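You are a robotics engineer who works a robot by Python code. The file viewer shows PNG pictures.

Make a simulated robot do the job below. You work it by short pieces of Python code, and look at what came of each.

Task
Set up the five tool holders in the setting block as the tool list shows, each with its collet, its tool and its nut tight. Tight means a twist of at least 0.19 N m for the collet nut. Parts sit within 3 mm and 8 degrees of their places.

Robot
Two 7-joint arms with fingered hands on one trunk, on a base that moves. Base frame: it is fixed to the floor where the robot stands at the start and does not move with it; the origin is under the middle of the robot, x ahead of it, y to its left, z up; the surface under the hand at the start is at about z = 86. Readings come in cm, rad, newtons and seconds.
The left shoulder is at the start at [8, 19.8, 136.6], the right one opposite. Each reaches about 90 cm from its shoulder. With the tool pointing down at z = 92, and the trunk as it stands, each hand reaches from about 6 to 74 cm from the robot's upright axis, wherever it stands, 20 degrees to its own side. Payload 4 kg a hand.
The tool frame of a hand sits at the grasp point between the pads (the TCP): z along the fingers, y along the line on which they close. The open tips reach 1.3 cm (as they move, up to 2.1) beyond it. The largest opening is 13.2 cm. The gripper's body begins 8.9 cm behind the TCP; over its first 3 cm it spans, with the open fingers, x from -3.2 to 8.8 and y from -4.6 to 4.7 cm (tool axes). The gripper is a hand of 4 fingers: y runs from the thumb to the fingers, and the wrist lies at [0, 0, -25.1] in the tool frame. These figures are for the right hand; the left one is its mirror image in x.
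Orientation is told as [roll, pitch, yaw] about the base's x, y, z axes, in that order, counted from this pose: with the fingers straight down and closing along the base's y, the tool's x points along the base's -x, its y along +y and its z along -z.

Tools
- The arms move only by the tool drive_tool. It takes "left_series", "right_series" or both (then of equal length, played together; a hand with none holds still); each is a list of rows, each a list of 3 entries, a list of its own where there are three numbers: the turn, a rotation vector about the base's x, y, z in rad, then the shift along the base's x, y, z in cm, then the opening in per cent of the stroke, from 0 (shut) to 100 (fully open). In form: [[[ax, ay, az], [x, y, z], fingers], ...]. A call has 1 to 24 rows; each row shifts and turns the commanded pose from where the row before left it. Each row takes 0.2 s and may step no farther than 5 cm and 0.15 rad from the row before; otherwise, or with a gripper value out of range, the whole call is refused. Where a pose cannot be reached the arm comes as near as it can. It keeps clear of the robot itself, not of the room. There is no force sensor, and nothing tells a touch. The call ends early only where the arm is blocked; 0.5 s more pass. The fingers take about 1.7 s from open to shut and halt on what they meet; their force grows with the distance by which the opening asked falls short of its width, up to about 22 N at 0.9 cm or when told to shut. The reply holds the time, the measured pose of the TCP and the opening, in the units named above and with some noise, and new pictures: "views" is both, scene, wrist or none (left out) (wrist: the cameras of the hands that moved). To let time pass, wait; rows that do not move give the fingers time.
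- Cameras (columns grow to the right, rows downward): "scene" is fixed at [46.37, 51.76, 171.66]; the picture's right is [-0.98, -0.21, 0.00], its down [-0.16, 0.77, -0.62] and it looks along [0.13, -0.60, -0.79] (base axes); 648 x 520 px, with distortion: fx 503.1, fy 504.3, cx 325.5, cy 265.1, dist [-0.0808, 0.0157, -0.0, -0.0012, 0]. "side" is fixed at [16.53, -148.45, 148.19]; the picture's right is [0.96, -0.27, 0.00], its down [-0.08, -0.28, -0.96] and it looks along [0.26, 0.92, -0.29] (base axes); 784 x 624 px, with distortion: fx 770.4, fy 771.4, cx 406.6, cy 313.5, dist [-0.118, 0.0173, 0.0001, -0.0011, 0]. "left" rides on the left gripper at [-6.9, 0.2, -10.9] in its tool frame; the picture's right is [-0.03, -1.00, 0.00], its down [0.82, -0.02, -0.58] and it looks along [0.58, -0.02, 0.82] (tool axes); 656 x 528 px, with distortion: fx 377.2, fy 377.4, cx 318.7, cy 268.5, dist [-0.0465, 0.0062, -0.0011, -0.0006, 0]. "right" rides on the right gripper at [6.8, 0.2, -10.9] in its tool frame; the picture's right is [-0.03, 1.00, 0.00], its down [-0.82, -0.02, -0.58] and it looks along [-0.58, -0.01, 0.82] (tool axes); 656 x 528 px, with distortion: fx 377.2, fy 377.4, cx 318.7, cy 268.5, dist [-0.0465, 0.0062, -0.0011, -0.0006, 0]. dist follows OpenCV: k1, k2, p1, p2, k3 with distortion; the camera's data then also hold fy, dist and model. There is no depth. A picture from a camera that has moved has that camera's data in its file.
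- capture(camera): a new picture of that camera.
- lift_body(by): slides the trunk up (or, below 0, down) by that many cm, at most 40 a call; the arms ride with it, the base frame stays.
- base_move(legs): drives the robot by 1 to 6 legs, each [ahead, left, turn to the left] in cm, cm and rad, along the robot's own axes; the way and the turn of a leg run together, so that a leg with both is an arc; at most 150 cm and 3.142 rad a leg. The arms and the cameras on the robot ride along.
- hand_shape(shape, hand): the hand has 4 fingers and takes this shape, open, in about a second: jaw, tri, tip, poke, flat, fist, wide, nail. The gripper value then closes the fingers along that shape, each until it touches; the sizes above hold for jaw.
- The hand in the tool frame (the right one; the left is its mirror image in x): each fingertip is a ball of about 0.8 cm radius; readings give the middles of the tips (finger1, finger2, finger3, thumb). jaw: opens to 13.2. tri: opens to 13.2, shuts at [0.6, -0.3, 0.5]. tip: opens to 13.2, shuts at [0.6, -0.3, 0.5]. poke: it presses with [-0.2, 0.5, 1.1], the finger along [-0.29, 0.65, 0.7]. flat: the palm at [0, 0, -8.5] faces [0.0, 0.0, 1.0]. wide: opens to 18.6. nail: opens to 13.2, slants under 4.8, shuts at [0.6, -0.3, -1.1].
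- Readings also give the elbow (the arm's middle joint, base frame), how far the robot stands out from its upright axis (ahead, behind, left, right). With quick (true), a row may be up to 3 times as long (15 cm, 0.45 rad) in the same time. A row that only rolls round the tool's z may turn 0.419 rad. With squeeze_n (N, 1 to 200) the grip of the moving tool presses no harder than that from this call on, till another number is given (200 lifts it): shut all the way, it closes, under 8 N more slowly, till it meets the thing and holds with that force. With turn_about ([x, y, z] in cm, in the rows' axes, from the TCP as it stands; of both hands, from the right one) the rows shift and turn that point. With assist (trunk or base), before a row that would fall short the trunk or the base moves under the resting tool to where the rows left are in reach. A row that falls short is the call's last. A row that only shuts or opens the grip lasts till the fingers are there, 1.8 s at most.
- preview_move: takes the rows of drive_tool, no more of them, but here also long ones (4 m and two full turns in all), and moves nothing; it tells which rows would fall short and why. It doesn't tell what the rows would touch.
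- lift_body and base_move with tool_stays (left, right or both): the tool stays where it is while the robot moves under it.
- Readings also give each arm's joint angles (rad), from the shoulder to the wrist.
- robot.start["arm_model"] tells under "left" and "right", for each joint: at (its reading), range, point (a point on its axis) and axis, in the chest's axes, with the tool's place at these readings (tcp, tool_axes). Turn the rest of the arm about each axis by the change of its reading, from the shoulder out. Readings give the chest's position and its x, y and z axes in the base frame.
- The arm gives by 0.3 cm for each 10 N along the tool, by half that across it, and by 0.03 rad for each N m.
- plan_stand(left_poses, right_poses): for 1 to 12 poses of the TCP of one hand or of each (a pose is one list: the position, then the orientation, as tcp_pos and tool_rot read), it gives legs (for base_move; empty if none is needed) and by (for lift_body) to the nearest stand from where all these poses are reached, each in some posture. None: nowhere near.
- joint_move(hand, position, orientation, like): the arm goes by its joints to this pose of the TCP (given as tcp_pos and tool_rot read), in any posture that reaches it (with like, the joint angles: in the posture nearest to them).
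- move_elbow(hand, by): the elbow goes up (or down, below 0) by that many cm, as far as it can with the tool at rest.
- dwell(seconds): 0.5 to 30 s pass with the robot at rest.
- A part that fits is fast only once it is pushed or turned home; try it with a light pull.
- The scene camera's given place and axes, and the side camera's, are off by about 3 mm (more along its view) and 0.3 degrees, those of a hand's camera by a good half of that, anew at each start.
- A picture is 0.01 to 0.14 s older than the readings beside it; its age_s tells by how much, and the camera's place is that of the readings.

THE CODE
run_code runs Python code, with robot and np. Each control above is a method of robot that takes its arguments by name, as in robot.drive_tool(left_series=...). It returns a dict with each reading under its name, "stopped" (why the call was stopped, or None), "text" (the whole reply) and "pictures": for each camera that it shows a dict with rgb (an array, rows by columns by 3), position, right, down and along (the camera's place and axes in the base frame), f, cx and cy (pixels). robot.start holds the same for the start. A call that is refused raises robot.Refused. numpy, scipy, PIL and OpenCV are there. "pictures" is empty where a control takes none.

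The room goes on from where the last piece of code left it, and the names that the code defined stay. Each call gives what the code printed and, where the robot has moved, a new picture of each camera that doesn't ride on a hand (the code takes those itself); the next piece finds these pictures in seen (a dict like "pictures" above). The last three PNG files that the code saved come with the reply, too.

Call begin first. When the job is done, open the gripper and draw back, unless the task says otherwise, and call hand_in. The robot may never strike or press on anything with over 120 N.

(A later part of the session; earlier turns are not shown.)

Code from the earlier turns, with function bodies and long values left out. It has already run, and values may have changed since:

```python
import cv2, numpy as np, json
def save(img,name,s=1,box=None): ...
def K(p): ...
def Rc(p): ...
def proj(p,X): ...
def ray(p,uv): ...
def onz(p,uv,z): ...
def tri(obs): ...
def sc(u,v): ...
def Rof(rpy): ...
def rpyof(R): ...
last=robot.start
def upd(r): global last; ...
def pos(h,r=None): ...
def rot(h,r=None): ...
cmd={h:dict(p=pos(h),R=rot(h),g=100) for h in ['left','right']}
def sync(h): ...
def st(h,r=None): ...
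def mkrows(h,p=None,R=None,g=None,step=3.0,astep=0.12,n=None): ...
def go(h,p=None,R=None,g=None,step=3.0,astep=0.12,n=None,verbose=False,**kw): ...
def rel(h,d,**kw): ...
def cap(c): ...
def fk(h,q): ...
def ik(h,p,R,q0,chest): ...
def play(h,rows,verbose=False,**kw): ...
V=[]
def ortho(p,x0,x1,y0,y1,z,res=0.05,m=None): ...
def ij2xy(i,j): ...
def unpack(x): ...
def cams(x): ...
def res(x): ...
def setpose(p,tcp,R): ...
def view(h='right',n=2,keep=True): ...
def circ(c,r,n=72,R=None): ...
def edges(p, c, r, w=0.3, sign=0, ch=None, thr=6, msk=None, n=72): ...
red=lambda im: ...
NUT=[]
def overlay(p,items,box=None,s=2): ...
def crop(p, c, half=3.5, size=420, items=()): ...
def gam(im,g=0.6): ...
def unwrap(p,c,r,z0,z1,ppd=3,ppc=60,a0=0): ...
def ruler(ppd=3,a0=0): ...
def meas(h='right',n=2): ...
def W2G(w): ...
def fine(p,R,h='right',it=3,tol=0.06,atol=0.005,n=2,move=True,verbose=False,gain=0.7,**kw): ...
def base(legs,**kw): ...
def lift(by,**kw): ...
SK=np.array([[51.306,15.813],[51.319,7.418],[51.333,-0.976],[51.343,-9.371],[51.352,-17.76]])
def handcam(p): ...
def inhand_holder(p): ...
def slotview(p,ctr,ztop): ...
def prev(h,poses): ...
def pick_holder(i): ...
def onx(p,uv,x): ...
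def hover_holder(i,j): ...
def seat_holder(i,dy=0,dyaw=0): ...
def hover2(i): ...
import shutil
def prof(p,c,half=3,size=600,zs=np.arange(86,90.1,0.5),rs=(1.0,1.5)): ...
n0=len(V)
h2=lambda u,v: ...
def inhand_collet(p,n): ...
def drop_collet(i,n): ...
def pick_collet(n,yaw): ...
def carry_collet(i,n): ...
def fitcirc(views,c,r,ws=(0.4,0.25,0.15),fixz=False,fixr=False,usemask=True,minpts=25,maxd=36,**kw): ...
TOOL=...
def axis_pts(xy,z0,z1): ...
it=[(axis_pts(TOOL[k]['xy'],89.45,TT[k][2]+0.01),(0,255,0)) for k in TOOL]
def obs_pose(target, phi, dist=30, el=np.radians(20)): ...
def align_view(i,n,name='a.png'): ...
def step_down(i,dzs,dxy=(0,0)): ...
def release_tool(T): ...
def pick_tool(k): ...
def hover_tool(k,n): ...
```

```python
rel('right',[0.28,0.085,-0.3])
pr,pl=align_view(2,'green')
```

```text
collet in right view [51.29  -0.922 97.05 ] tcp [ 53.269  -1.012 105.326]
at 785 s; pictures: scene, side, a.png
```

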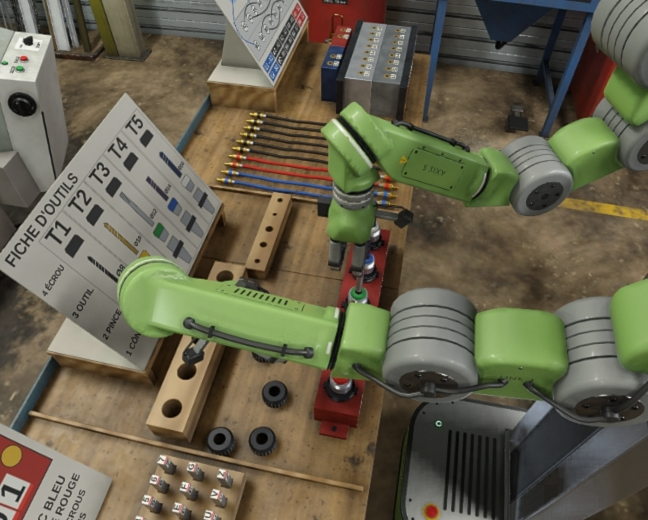

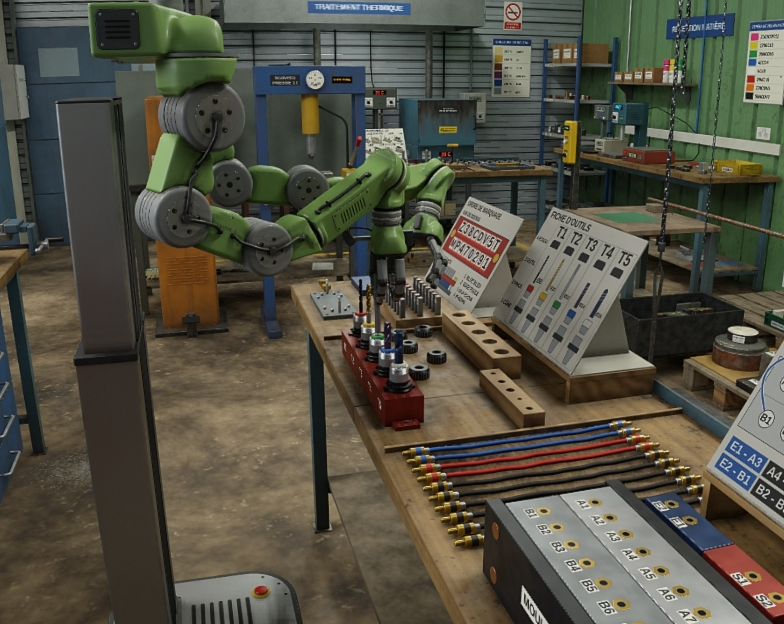

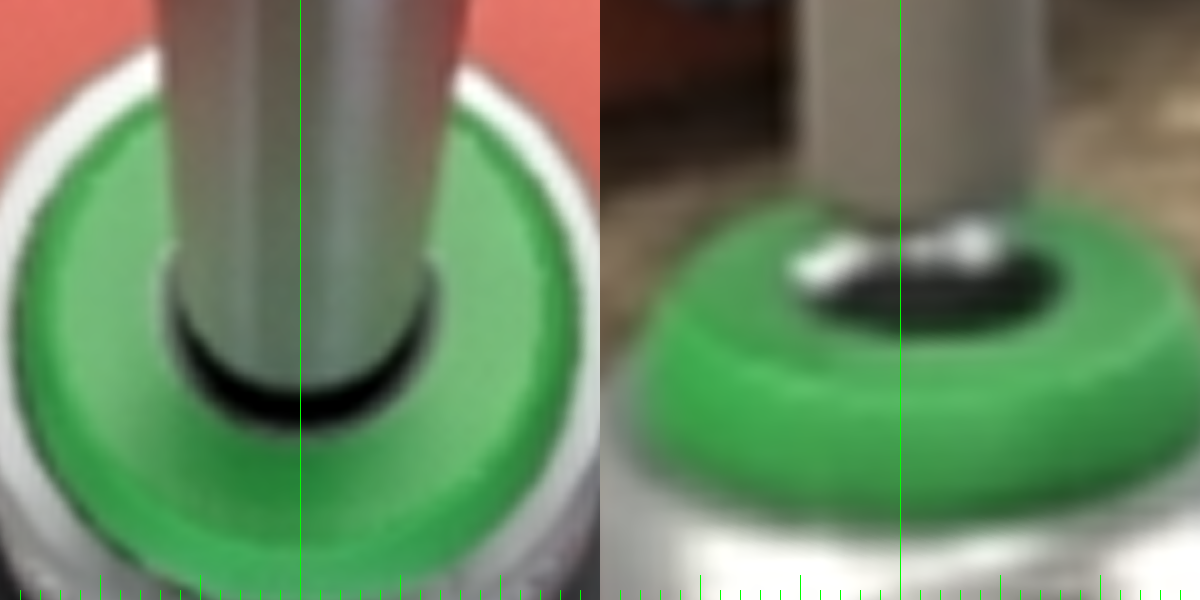

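```python
step_down(2,[-0.9,-1.0,-1.2,-0.75,-0.35],(-0.02,0))
```

```text
[ 53.498  -0.82  104.39 ] [ 53.278  -1.092 104.42 ] [ 1.81  1.14  0.47  1.73 -0.99  0.51]
[ 53.498  -0.82  103.39 ] [ 53.249  -1.178 103.354] [ 1.81  1.14  0.47  1.86 -1.07  0.47]
[ 53.498  -0.82  102.19 ] [ 53.25   -1.01  102.189] [ 1.81  1.14  0.47  1.86 -1.07  0.47]
[ 53.498  -0.82  101.44 ] [ 53.309  -1.086 101.327] [ 1.81  1.14  0.47  1.86 -1.07  0.47]
[ 53.498  -0.82  101.09 ] [ 53.28   -0.97  101.383] [ 1.81  1.14  0.47  1.86 -1.07  0.47]
at 793 s; pictures: scene, side, a.png
```

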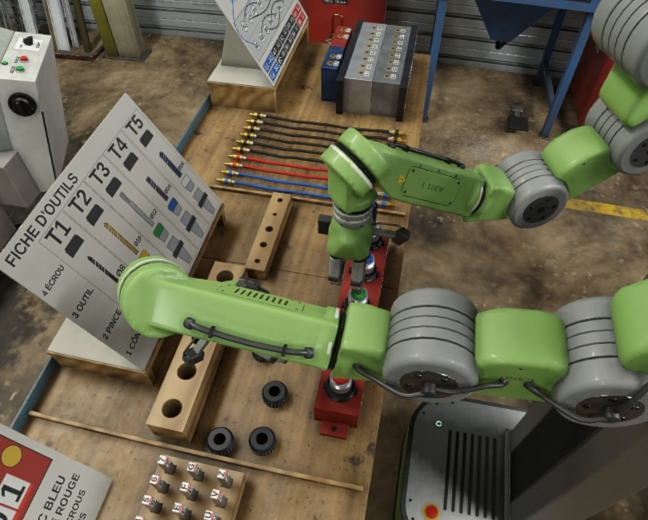

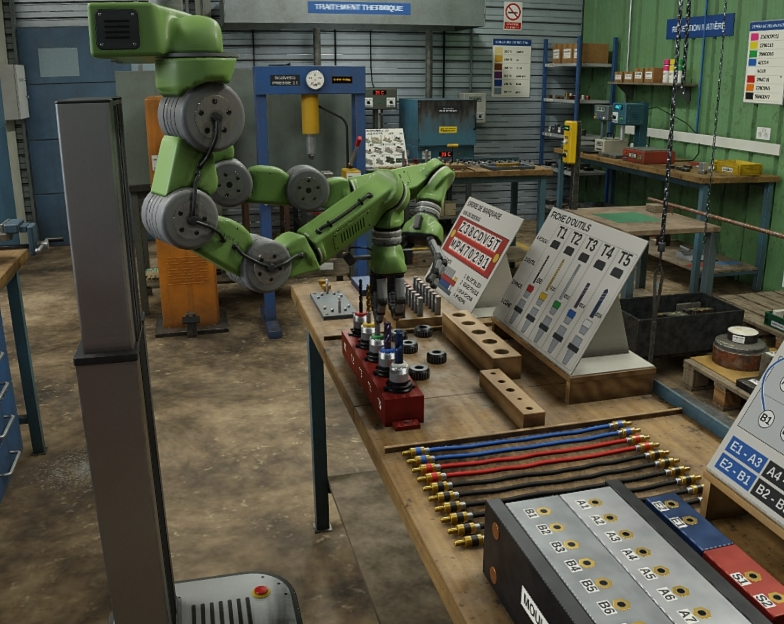

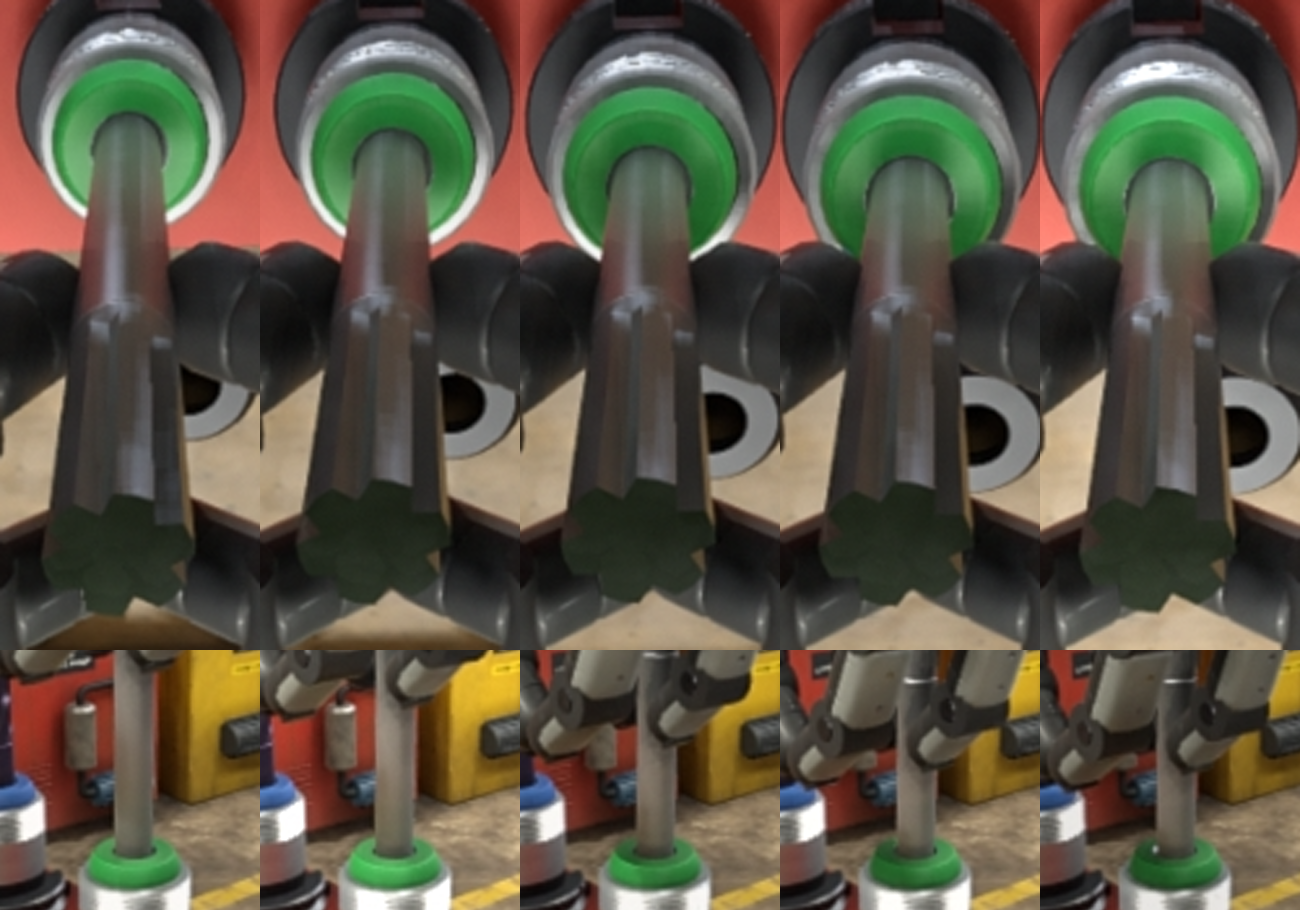

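```python
release_tool(TOOL['silver'])
go('right',[64,-14,108.5])
tpL,RL,cp=obs_pose([58,-12,108],np.radians(-105),dist=38,el=np.radians(8))
print(tpL,rpyof(RL),ik('left',tpL,RL,np.array(last['left_joint angles']),np.array(last['chest position'])))
for shp in ['flat','nail','poke']:
    r=upd(robot.hand_shape(shape=shp,hand='right'))
    print(shp,'open',r['right_grip_width'],r['right_fingertips'])
    for g in [100,70,40,25,0]:
        r=go('right',g=g)
        print(shp,g,r['right_grip_width'],r['right_fingertips'])
r=upd(robot.hand_shape(shape='jaw',hand='right')); go('right',g=40)
pl=view('left',keep=False,n=1); save(pl,'a.png',2)
```

```text
[ 64.655  12.063 110.835] [0.    0.815 1.309] (array([ 0.118,  0.293,  0.798,  0.793,  2.725,  2.852, -1.306]), np.float64(1.1666428111797406e-06))
flat open 0.0 [[1.81, 3.11, 1.59], [-1.76, 1.08, 1.36], [-1.79, -1.08, 1.41], [1.84, 2.24, 0.28]]
flat 100 0.0 [[1.79, 3.35, 1.7], [-1.86, 0.93, 1.49], [-1.8, -0.92, 1.35], [1.96, 2.35, 0.12]]
flat 70 0.0 [[1.79, 3.35, 1.7], [-1.86, 0.93, 1.49], [-1.8, -0.92, 1.35], [1.96, 2.35, 0.12]]
flat 40 0.0 [[1.79, 3.35, 1.7], [-1.86, 0.93, 1.49], [-1.8, -0.92, 1.35], [1.96, 2.35, 0.12]]
flat 25 0.0 [[1.79, 3.35, 1.7], [-1.86, 0.93, 1.49], [-1.8, -0.92, 1.35], [1.96, 2.35, 0.12]]
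flat 0 0.0 [[1.79, 3.35, 1.7], [-1.86, 0.93, 1.49], [-1.8, -0.92, 1.35], [1.96, 2.35, 0.12]]
nail open 13.11 [[1.77, 7.04, 0.62], [-1.81, 7.26, 0.72], [-1.82, -6.8, 0.76], [1.89, -6.73, 0.8]]
nail 100 13.15 [[1.82, 7.33, 0.48], [-1.73, 7.41, 0.49], [-1.76, -7.38, 0.49], [1.8, -7.49, 0.49]]
nail 70 8.96 [[1.8, 5.47, 0.58], [-1.79, 5.42, 0.47], [-1.79, -5.4, 0.59], [1.91, -5.39, 0.52]]
nail 40 5.26 [[1.92, 3.4, -0.83], [-1.82, 3.4, -0.79], [-1.78, -3.52, -0.73], [1.93, -3.46, -0.67]]
nail 25 3.17 [[1.8, 2.29, -1.11], [-1.88, 2.32, -1.25], [-1.78, -2.26, -1.17], [1.92, -2.39, -1.14]]
nail 0 0.0 [[1.86, 0.48, -1.03], [-1.69, 0.67, -1.0], [-1.85, -0.58, -1.02], [1.85, -0.79, -0.96]]
poke open 0.0 [[1.81, 1.01, -3.25], [-1.82, 0.98, -3.06], [-1.78, -0.94, -3.09], [0.05, 0.2, 0.58]]
poke 100 0.0 [[1.87, 1.13, -3.33], [-1.74, 1.04, -3.27], [-1.78, -1.04, -3.39], [0.06, 0.02, 0.46]]
poke 70 0.0 [[1.87, 1.13, -3.33], [-1.74, 1.04, -3.27], [-1.78, -1.04, -3.39], [0.06, 0.02, 0.46]]
poke 40 0.0 [[1.87, 1.13, -3.33], [-1.74, 1.04, -3.27], [-1.78, -1.04, -3.39], [0.06, 0.02, 0.46]]
poke 25 0.0 [[1.87, 1.13, -3.33], [-1.74, 1.04, -3.27], [-1.78, -1.04, -3.39], [0.06, 0.02, 0.46]]
poke 0 0.0 [[1.87, 1.13, -3.33], [-1.74, 1.04, -3.27], [-1.78, -1.04, -3.39], [0.06, 0.02, 0.46]]
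at 847 s; pictures: scene, side, a.png
```

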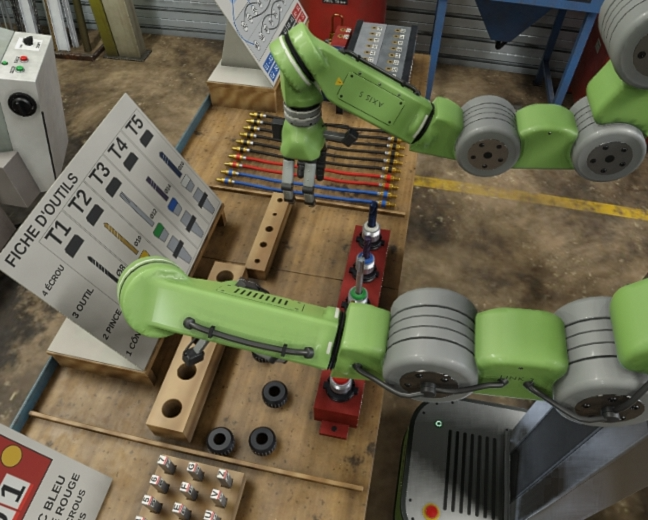

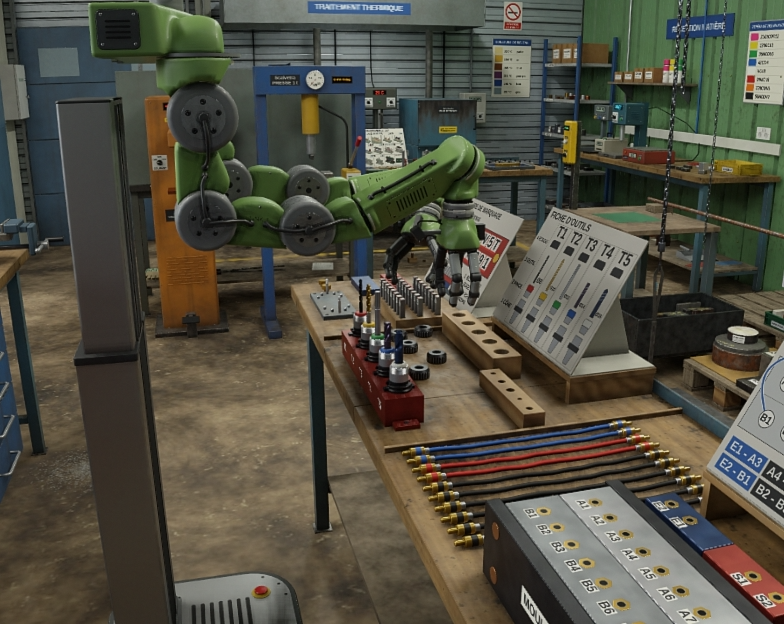

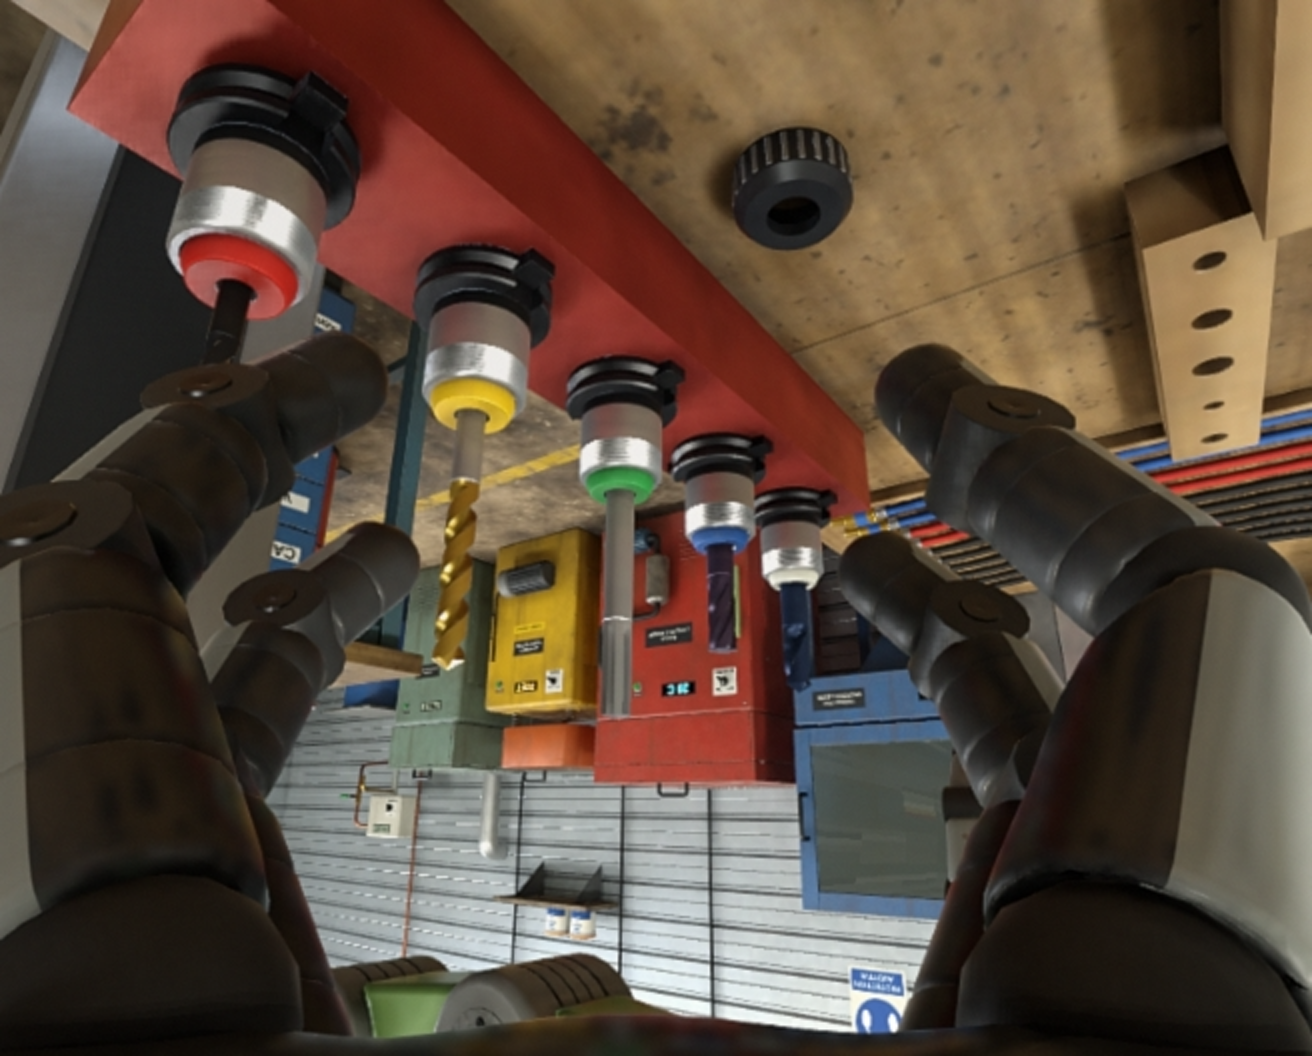

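```python
tpL,RL,cp=obs_pose([64,-14,114],np.radians(-92),dist=36,el=np.radians(-2))
print(tpL,rpyof(RL),cp,ik('left',tpL,RL,np.array(last['left_joint angles']),np.array(last['chest position'])))
prev('left',[(tpL,RL)])
```

```text
[ 65.005   9.058 112.526] [0.    0.99  1.536] [ 65.256  21.956 112.744] (array([ 0.095,  0.656, -0.212,  1.691,  2.852,  2.852, -0.903]), np.float64(2.8251308992828457))
left hand would fall short: row 1 (row 1: joint 5, 6 at its end (1 is at the shoulder); short by 2.3 cm and 0.175 rad; another posture of the arm reaches the last pose; with assist the robot looks for a place from which the rows are in reach)
left fingertips at the last pose, as now bent (base frame): [[60.1, 9.7, 110.7], [60.1, 7.7, 113.7], [69.7, 7.4, 113.7], [69.6, 9.4, 110.7]]
at 847 s; pictures: scene, side
```

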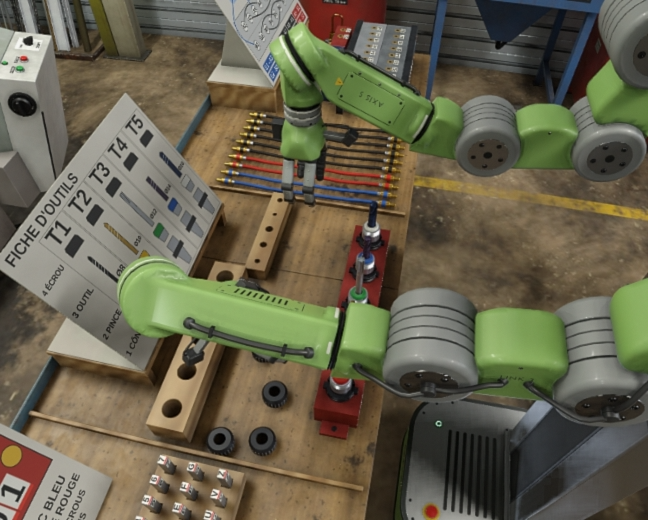

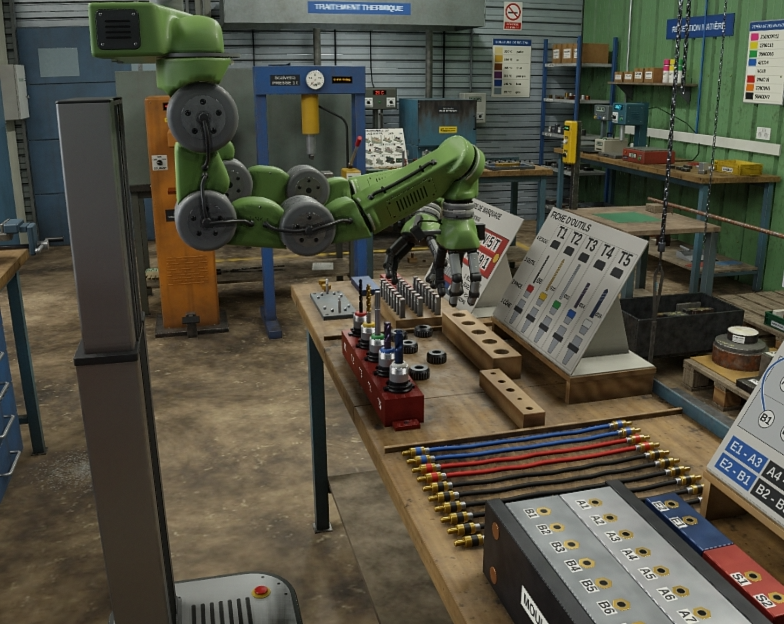

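```python
go('right',[65,-14,99],[0,0,np.radians(-20)])
tpL,RL,cp=obs_pose([65,-14,102],np.radians(-110),dist=36,el=np.radians(12))
print(tpL,rpyof(RL),cp,ik('left',tpL,RL,np.array(last['left_joint angles']),np.array(last['chest position'])))
go('left',tpL,RL,g=100)
pr=view(keep=False); pl=view('left',keep=False)
def toolgrid(pr,xs,zs,y=0): return np.array([pr['tcp']+pr['R']@np.array([x,y,z]) for x in xs for z in zs])
it=[(toolgrid(pr,np.arange(-8,11,1),np.arange(-16,3,1)),(0,255,255)),(toolgrid(pr,[0],np.arange(-16,3,.25)),(255,0,255)),(toolgrid(pr,np.arange(-8,11,.25),[0,-8.5]),(255,0,255))]
save(crop(pl,pr['tcp']+[0,0,7],12,1100,it),'a.png')
```

```text
[ 72.969   7.31  106.154] [-0.     0.745  1.222] [ 77.044  19.09  109.485] (array([-0.02 ,  1.015, -0.212,  0.928,  2.852,  2.487, -1.129]), np.float64(1.6579545510049345))
STOPPED/SHORT None
time_s: 849.9
left_tcp_pos: [71.2, 8.34, 106.07]
left_tool_rot: [-0.004, 0.725, 1.17]
left_grip_width: 13.1
left_shape: jaw
left_fingertips: [[-1.74, 7.43, 0.46], [1.8, 7.35, 0.51], [1.76, -7.34, 0.5], [-1.86, -7.36, 0.46]]
left_joint angles: [0.002, 0.785, 0.305, 0.625, 2.861, 2.515, -1.208]
left_elbow: [46.58, 23.72, 124.48]
left hand out of reach, approached as far as the arm can: row 4 (row 4: joint 5 at its end (1 is at the shoulder); short by 2.1 cm and 0.052 rad)
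right_tcp_pos: [64.77, -14.15, 98.99]
right_tool_rot: [0.002, -0.003, -0.348]
right_grip_width: 5.13
right_shape: jaw
right_fingertips: [[1.84, 3.35, 0.49], [-1.77, 3.4, 0.58], [-1.84, -3.41, 0.61], [1.8, -3.49, 0.56]]
right_joint angles: [-0.037, 0.04, 0.918, 0.958, 2.187, 2.463, 0.998]
right_elbow: [34.42, -15.31, 117.28]
left joints allow a turn about the tool's z of: [1.745, -4.189]
trunk travel left (down, up): [-83.6, 0.4]
robot x, y, heading: [10.02, 4.2, 0.0]
stands out: [73.9, 27.5, 27.5, 27.5]
chest position: [10.4, 3.88, 140.83]
chest axes: [[1.0, -0.002, -0.0031], [0.002, 1.0, 0.0], [0.0031, 0.0, 1.0]]
Traceback (most recent call last):
  File "code67", line 5, in <module>
    go('left',tpL,RL,g=100)
    ~~^^^^^^^^^^^^^^^^^^^^^
  File "code3", line 38, in go
    return play(h,rows,verbose,**kw)
  File "code5", line 12, in play
    raise RuntimeError('move cut short')
RuntimeError: move cut short
at 850 s; pictures: scene, side
```

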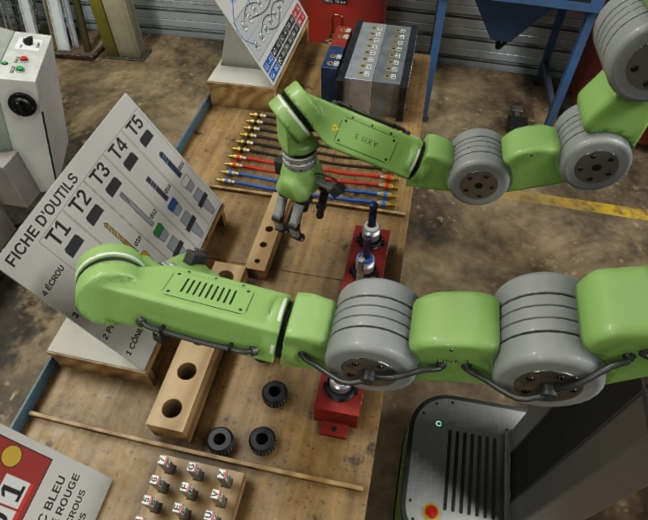

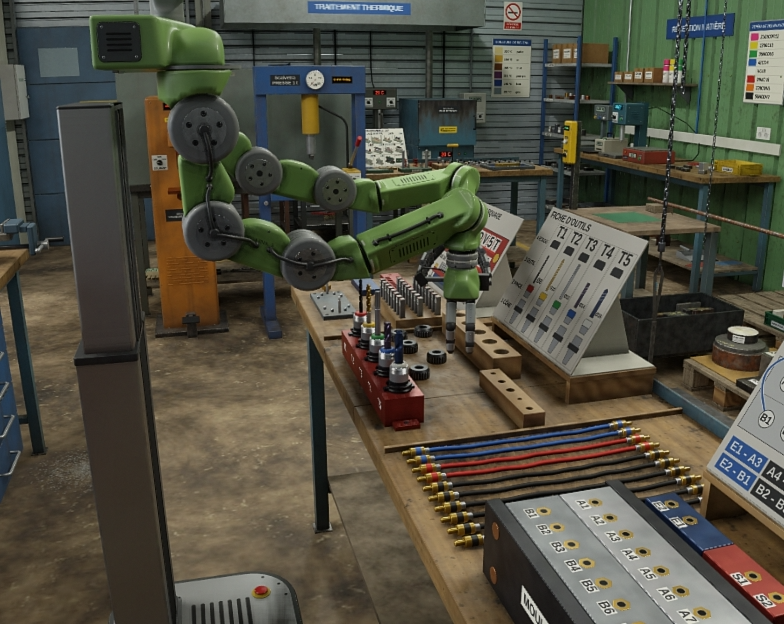

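```python
def toolgrid(pr,xs,zs,y=0): return np.array([pr['tcp']+pr['R']@np.array([x,y,z]) for x in xs for z in zs])
pr=view(keep=False); pl=view('left',keep=False)
it=[(toolgrid(pr,np.arange(-8,11,1),np.arange(-16,3,1)),(0,255,255)),(toolgrid(pr,[0],np.arange(-16,3,.25)),(255,0,255)),(toolgrid(pr,np.arange(-8,11,.25),[0,-8.5]),(255,0,255))]
save(crop(pl,pr['tcp']+[0,0,7],12,1000,it),'a.png')
go('right',None,[0,0,np.radians(72)])
pr=view(keep=False); pl=view('left',keep=False)
def toolgridy(pr,ys,zs,x=0): return np.array([pr['tcp']+pr['R']@np.array([x,y,z]) for y in ys for z in zs])
it=[(toolgridy(pr,np.arange(-8,9,1),np.arange(-16,3,1)),(0,255,255)),(toolgridy(pr,[0],np.arange(-16,3,.25)),(255,0,255)),(toolgridy(pr,np.arange(-8,8,.25),[0,-8.5]),(255,0,255))]
save(crop(pl,pr['tcp']+[0,0,7],12,1000,it),'b.png')
```

```text
at 857 s; pictures: scene, side, a.png, b.png
```

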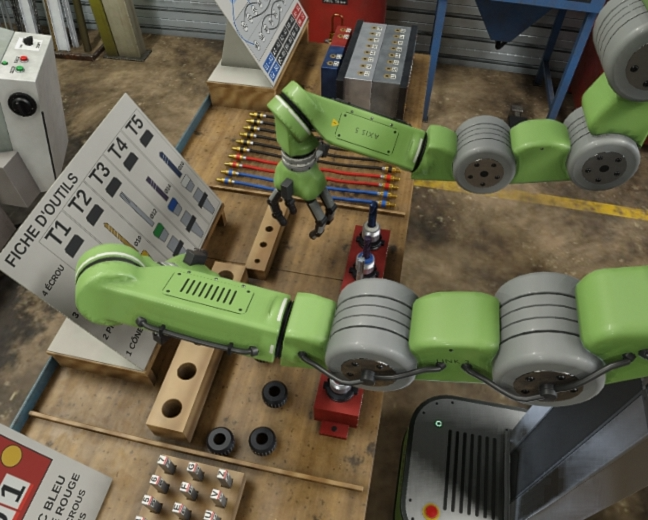

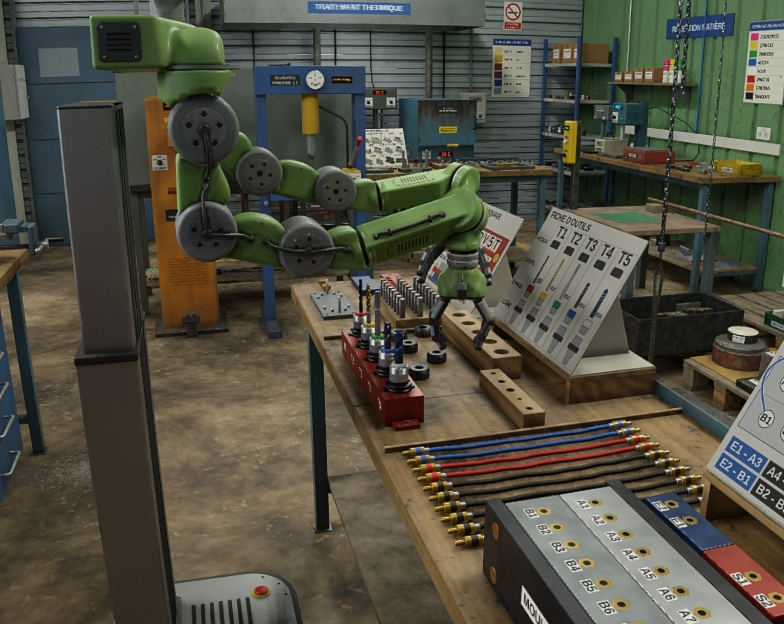

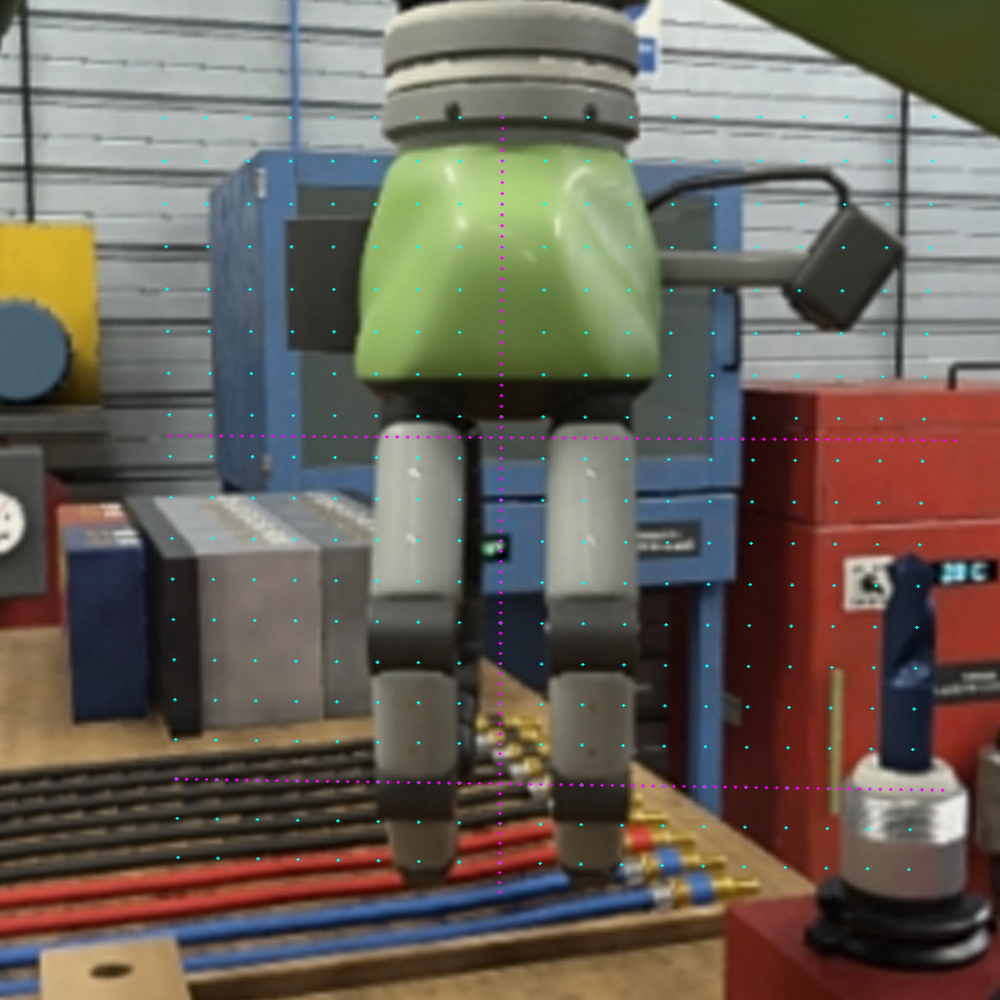

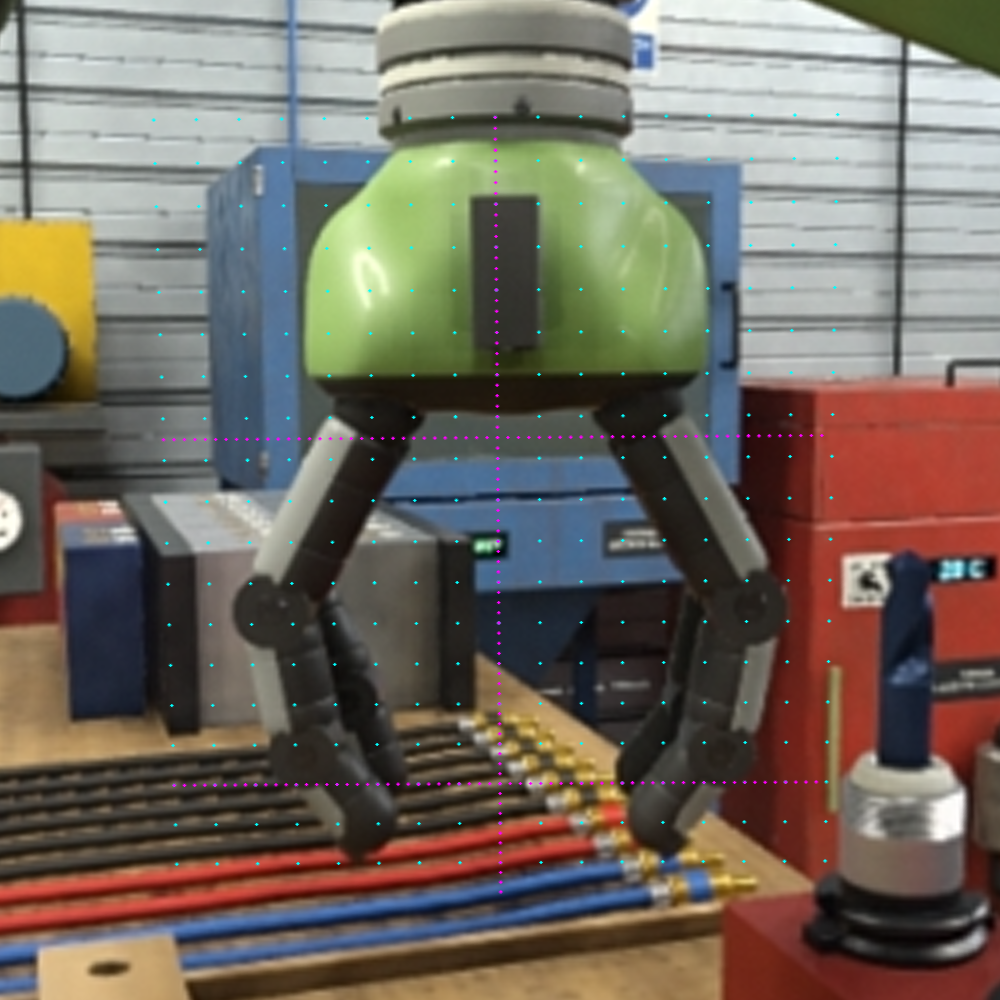

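```python
c=NUT[3]
def prof(p,c,half=3.3,size=600,zs=np.arange(86,88.3,0.2),rs=(2.0,2.5)):
    a=np.array(c)-p['position']; r=np.cross(a,[0,0,1.]); r/=np.linalg.norm(r)
    it=[(circ([c[0],c[1],z],rr,60),col) for z,rr,col in [(88.18,2.0,(0,255,255)),(86,2.4,(255,0,255)),(87.6,2.4,(0,255,0))]]
    return gam(crop(p,[c[0],c[1],np.mean(zs)],half,size,it))
save(np.hstack([prof(V[n0],NUT[3]),prof(V[15],NUT[1])]),'a.png')
chest=np.array(last['chest position']); qr=np.array(last['right_joint angles'])
for i in range(5):
    q=qr.copy(); out=[]
    for yaw in [1,2,2.6,3.14,3.6]:
        q,e=ik('right',[*SK[i],97],Rof([0,0,yaw]),q,chest); out.append((yaw,round(q[6],2),round(e,2)))
    q=qr.copy()
    for yaw in [0,-1,-1.5,-2,-2.5]:
        q,e=ik('right',[*SK[i],97],Rof([0,0,yaw]),q,chest); out.append((yaw,round(q[6],2),round(e,2)))
    print(i,[tuple(float(a) for a in o) for o in out])
```

```text
0 [(1.0, 0.47, 0.0), (2.0, -0.35, 0.0), (2.6, -0.92, 0.0), (3.14, -1.44, 0.0), (3.6, -1.89, 0.0), (0.0, 1.42, 0.0), (-1.0, 2.27, 0.0), (-1.5, 2.69, 0.0), (-2.0, 2.99, 1.08), (-2.5, 2.99, 10.19)]
1 [(1.0, 0.28, 0.0), (2.0, -0.55, 0.0), (2.6, -1.12, 0.0), (3.14, -1.64, 0.0), (3.6, -2.1, 0.0), (0.0, 1.19, 0.0), (-1.0, 2.07, 0.0), (-1.5, 2.5, 0.0), (-2.0, 2.94, 0.0), (-2.5, 2.99, 7.24)]
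2 [(1.0, 0.06, 0.0), (2.0, -0.81, 0.0), (2.6, -1.37, 0.0), (3.14, -1.88, 0.0), (3.6, -2.34, 0.0), (0.0, 1.0, 0.0), (-1.0, 1.88, 0.0), (-1.5, 2.31, 0.0), (-2.0, 2.72, 0.0), (-2.5, 2.99, 3.72)]
3 [(1.0, -0.18, 0.0), (2.0, -1.05, 0.0), (2.6, -1.61, 0.0), (3.14, -2.12, 0.0), (3.6, -2.58, 0.0), (0.0, 0.74, 0.0), (-1.0, 1.59, 0.0), (-1.5, 2.01, 0.0), (-2.0, 2.48, 0.0), (-2.5, 2.98, 0.0)]
4 [(1.0, -0.49, 0.0), (2.0, -1.32, 0.0), (2.6, -1.88, 0.0), (3.14, -2.39, 0.0), (3.6, -2.84, 0.0), (0.0, 0.48, 0.0), (-1.0, 1.34, 0.0), (-1.5, 1.75, 0.0), (-2.0, 2.23, 0.0), (-2.5, 2.73, 0.0)]
at 857 s; pictures: a.png
```

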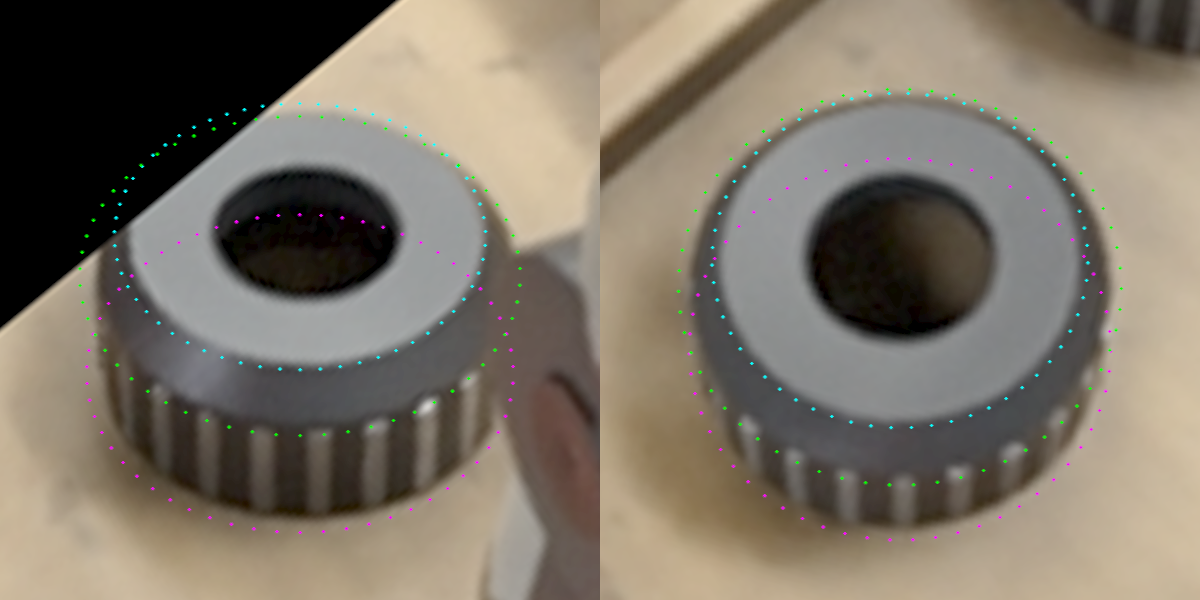

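```python
LPARK=([60,43,107],[0,0.5,1.0])
go('left',[64,22,107],[0,0.55,1.0],g=60); go('left',*LPARK)
def inhand_nut(p,z=0.45):
    q=handcam(p)
    f=fitcirc([q],[0,0,z],1.025,ws=(0.3,0.2,0.12),sign=1,fixz=True,usemask=False,thr=3)
    if f: f2=fitcirc([q],f['c'],1.025,ws=(0.12,0.08),sign=1,fixr=True,usemask=False,thr=3)
    return f,(f2['c'] if f else None)
def pick_nut(j,yaw=np.pi):
    c=NUT[j]
    go('right',[max(c[0],64),c[1],100],[0,0,yaw],g=W2G(4.5))
    fine([c[0],c[1],91.5],[0,0,yaw],it=1,step=2)
    p=view(); f=fitcirc([p],[c[0],c[1],88.18],1.025,ws=(0.3,0.15),sign=1,fixz=True,usemask=False,thr=3); print(f,c)
    assert np.linalg.norm(f['c'][:2]-c[:2])<0.3
    c=(f['c']+c)/2
    go('right',cmd['right']['p']+[0,0,-3.75],step=1.2)
    fine([c[0],c[1],87.75],[0,0,yaw],move=False,it=2)
    p0=view(keep=False,n=1)
    go('right',g=0,squeeze_n=10)
    rel('right',[0,0,2],step=0.7)
    p=view(keep=False,n=1); print('held',inhand_nut(p0),inhand_nut(p),p['g'],p['tips'])
    save(np.hstack([overlay(q,[],(210,110,430,330),2.8) for q in (p0,p)]),'c.png')
go('right',[65,-5,100],[0,0,2.3])
pick_nut(4)
```

```text
fine 1 [-0.     0.076  0.026] [0.002 0.003 0.002]
{'c': array([60.887,  0.602, 88.18 ]), 'r': 1.034, 'nv': 1, 'n': 70, 'med': 0.007} [60.771  0.601 88.175]
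  fine 1 [-0.03  -0.    -0.097] [0.002 0.002 0.003]
held ({'c': array([-0.082,  0.02 ,  0.45 ]), 'r': 1.031, 'nv': 1, 'n': 72, 'med': 0.002}, array([-0.118,  0.021,  0.507])) ({'c': array([-0.024,  0.006,  0.45 ]), 'r': 1.035, 'nv': 1, 'n': 38, 'med': 0.004}, array([-0.102,  0.009,  0.568])) 2.83 [[ 1.79  2.07  0.47]
 [-1.75  2.12  0.51]
 [-1.8  -2.12  0.52]
 [ 1.91 -2.11  0.55]]
at 879 s; pictures: scene, side, c.png
```

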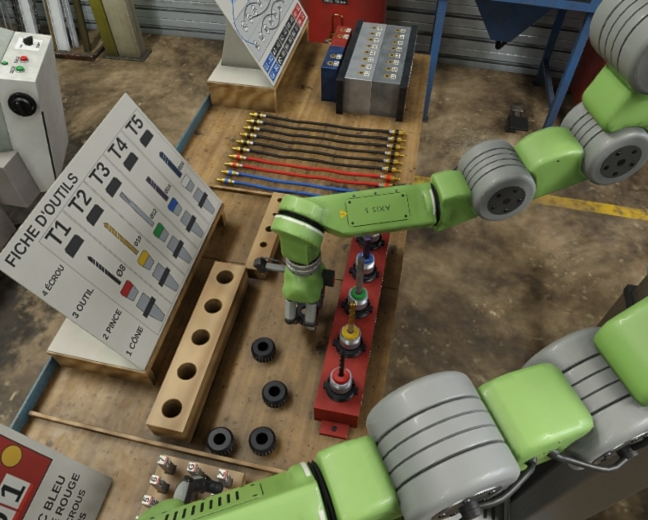

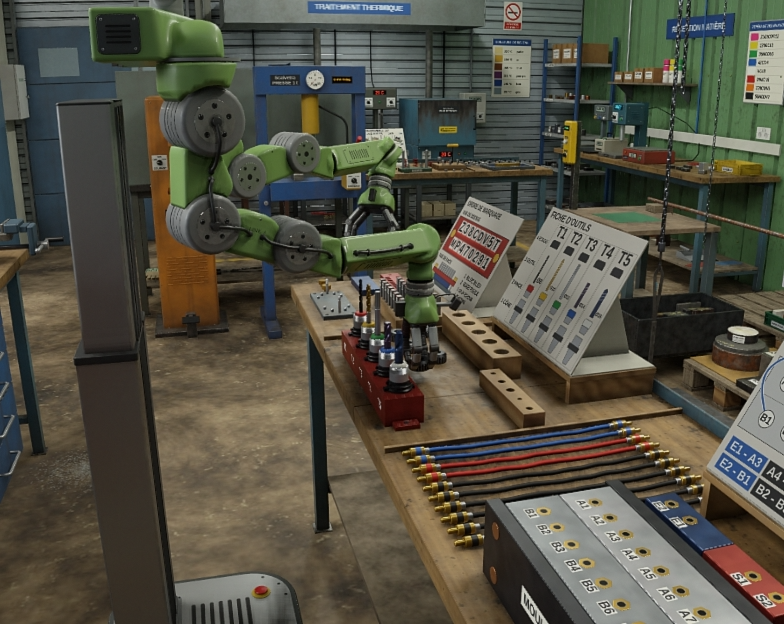

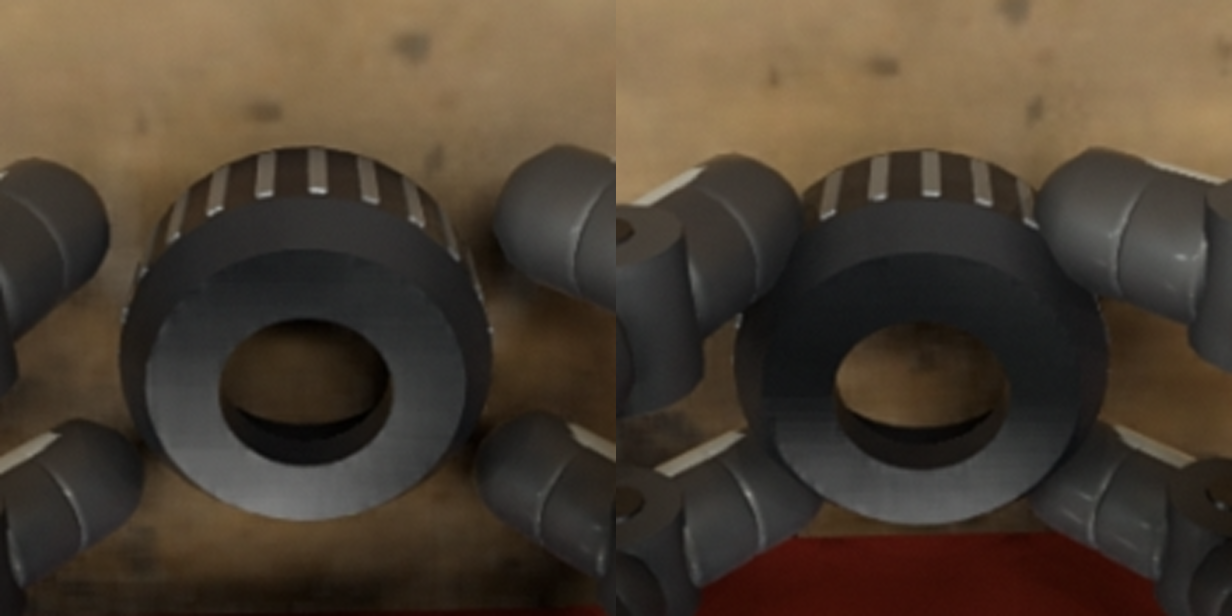

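```python
TIPZ=[104.55,105.7,106.25,102.25,103.1]
def carry_nut(i,yaw=np.pi):
    p_=cmd['right']['p']; zh=TIPZ[i]+1.75+0.7
    go('right',[max(p_[0],62),p_[1],95],step=1.5)
    go('right',[max(p_[0],62),p_[1],zh],step=2.5)
    go('right',[62,SK[i][1],zh],[0,0,yaw],step=2.5)
    go('right',[54,SK[i][1],zh],[0,0,yaw],step=2.5)
    fine([*SK[i],zh],[0,0,yaw],it=2,step=1.5)
    tpL,RL,cp=obs_pose([*SK[i],98],np.radians(-128),dist=33)
    go('left',tpL,RL)
    pr=view(keep=False,n=1); pl=view('left',keep=False,n=1)
    print(inhand_nut(pr))
    save(np.hstack([overlay(pr,[],(210,100,430,330),2.8),crop(pl,[*SK[i],zh-3],6,644)]),'a.png')
carry_nut(3)
```

```text
fine 2 [-0.012  0.087  0.016] [-0.004 -0.     0.   ]
Traceback (most recent call last):
  File "code71", line 15, in <module>
    carry_nut(3)
    ~~~~~~~~~^^^
  File "code71", line 13, in carry_nut
    print(inhand_nut(pr))
          ~~~~~~~~~~^^^^
  File "code70", line 8, in inhand_nut
    return f,(f2['c'] if f else None)
              ~~^^^^^
TypeError: 'NoneType' object is not subscriptable
at 894 s; pictures: scene, side
```

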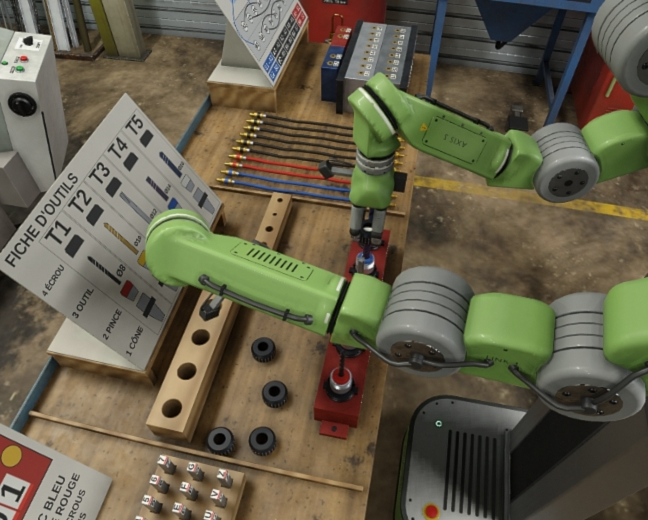

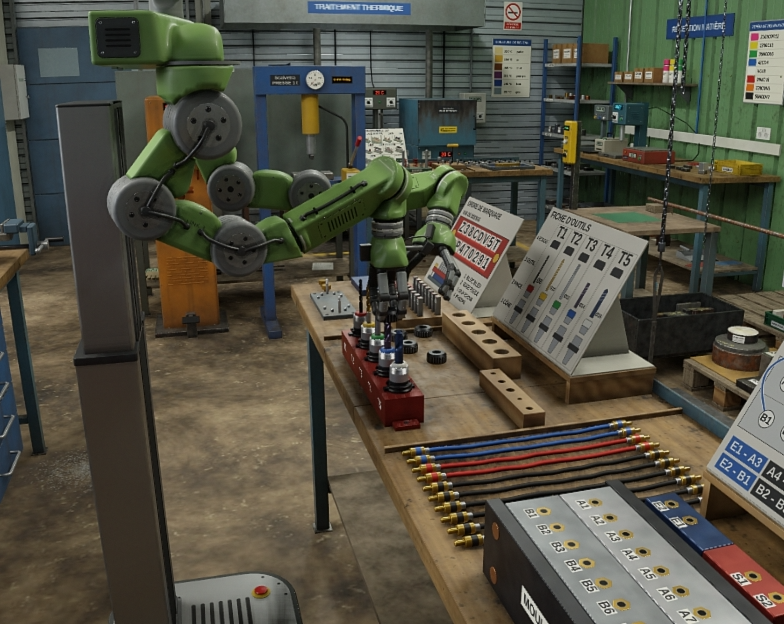

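```python
def nut_look(i,name='a.png',half=5):
    pr=view(keep=False,n=1); pl=view('left',keep=False,n=1)
    a=gam(overlay(pr,[],(210,90,430,330),2.8),0.75)
    b=gam(crop(pl,[*SK[i],pr['tcp'][2]-1.5],half,a.shape[0],[(axis_pts(SK[i],94,107),(0,255,0))]),0.75)
    print('cmd',cmd['right']['p'],'tcp',pr['tcp'],rpyof(pr['R']),pr['g'])
    if name: save(np.hstack([a,b]),name)
    return pr,pl
pr,pl=nut_look(3)
```

```text
cmd [ 51.492  -9.19  104.692] tcp [ 51.399  -9.467 104.691] [-0.006  0.     3.141] 2.83
at 896 s; pictures: scene, side, a.png
```

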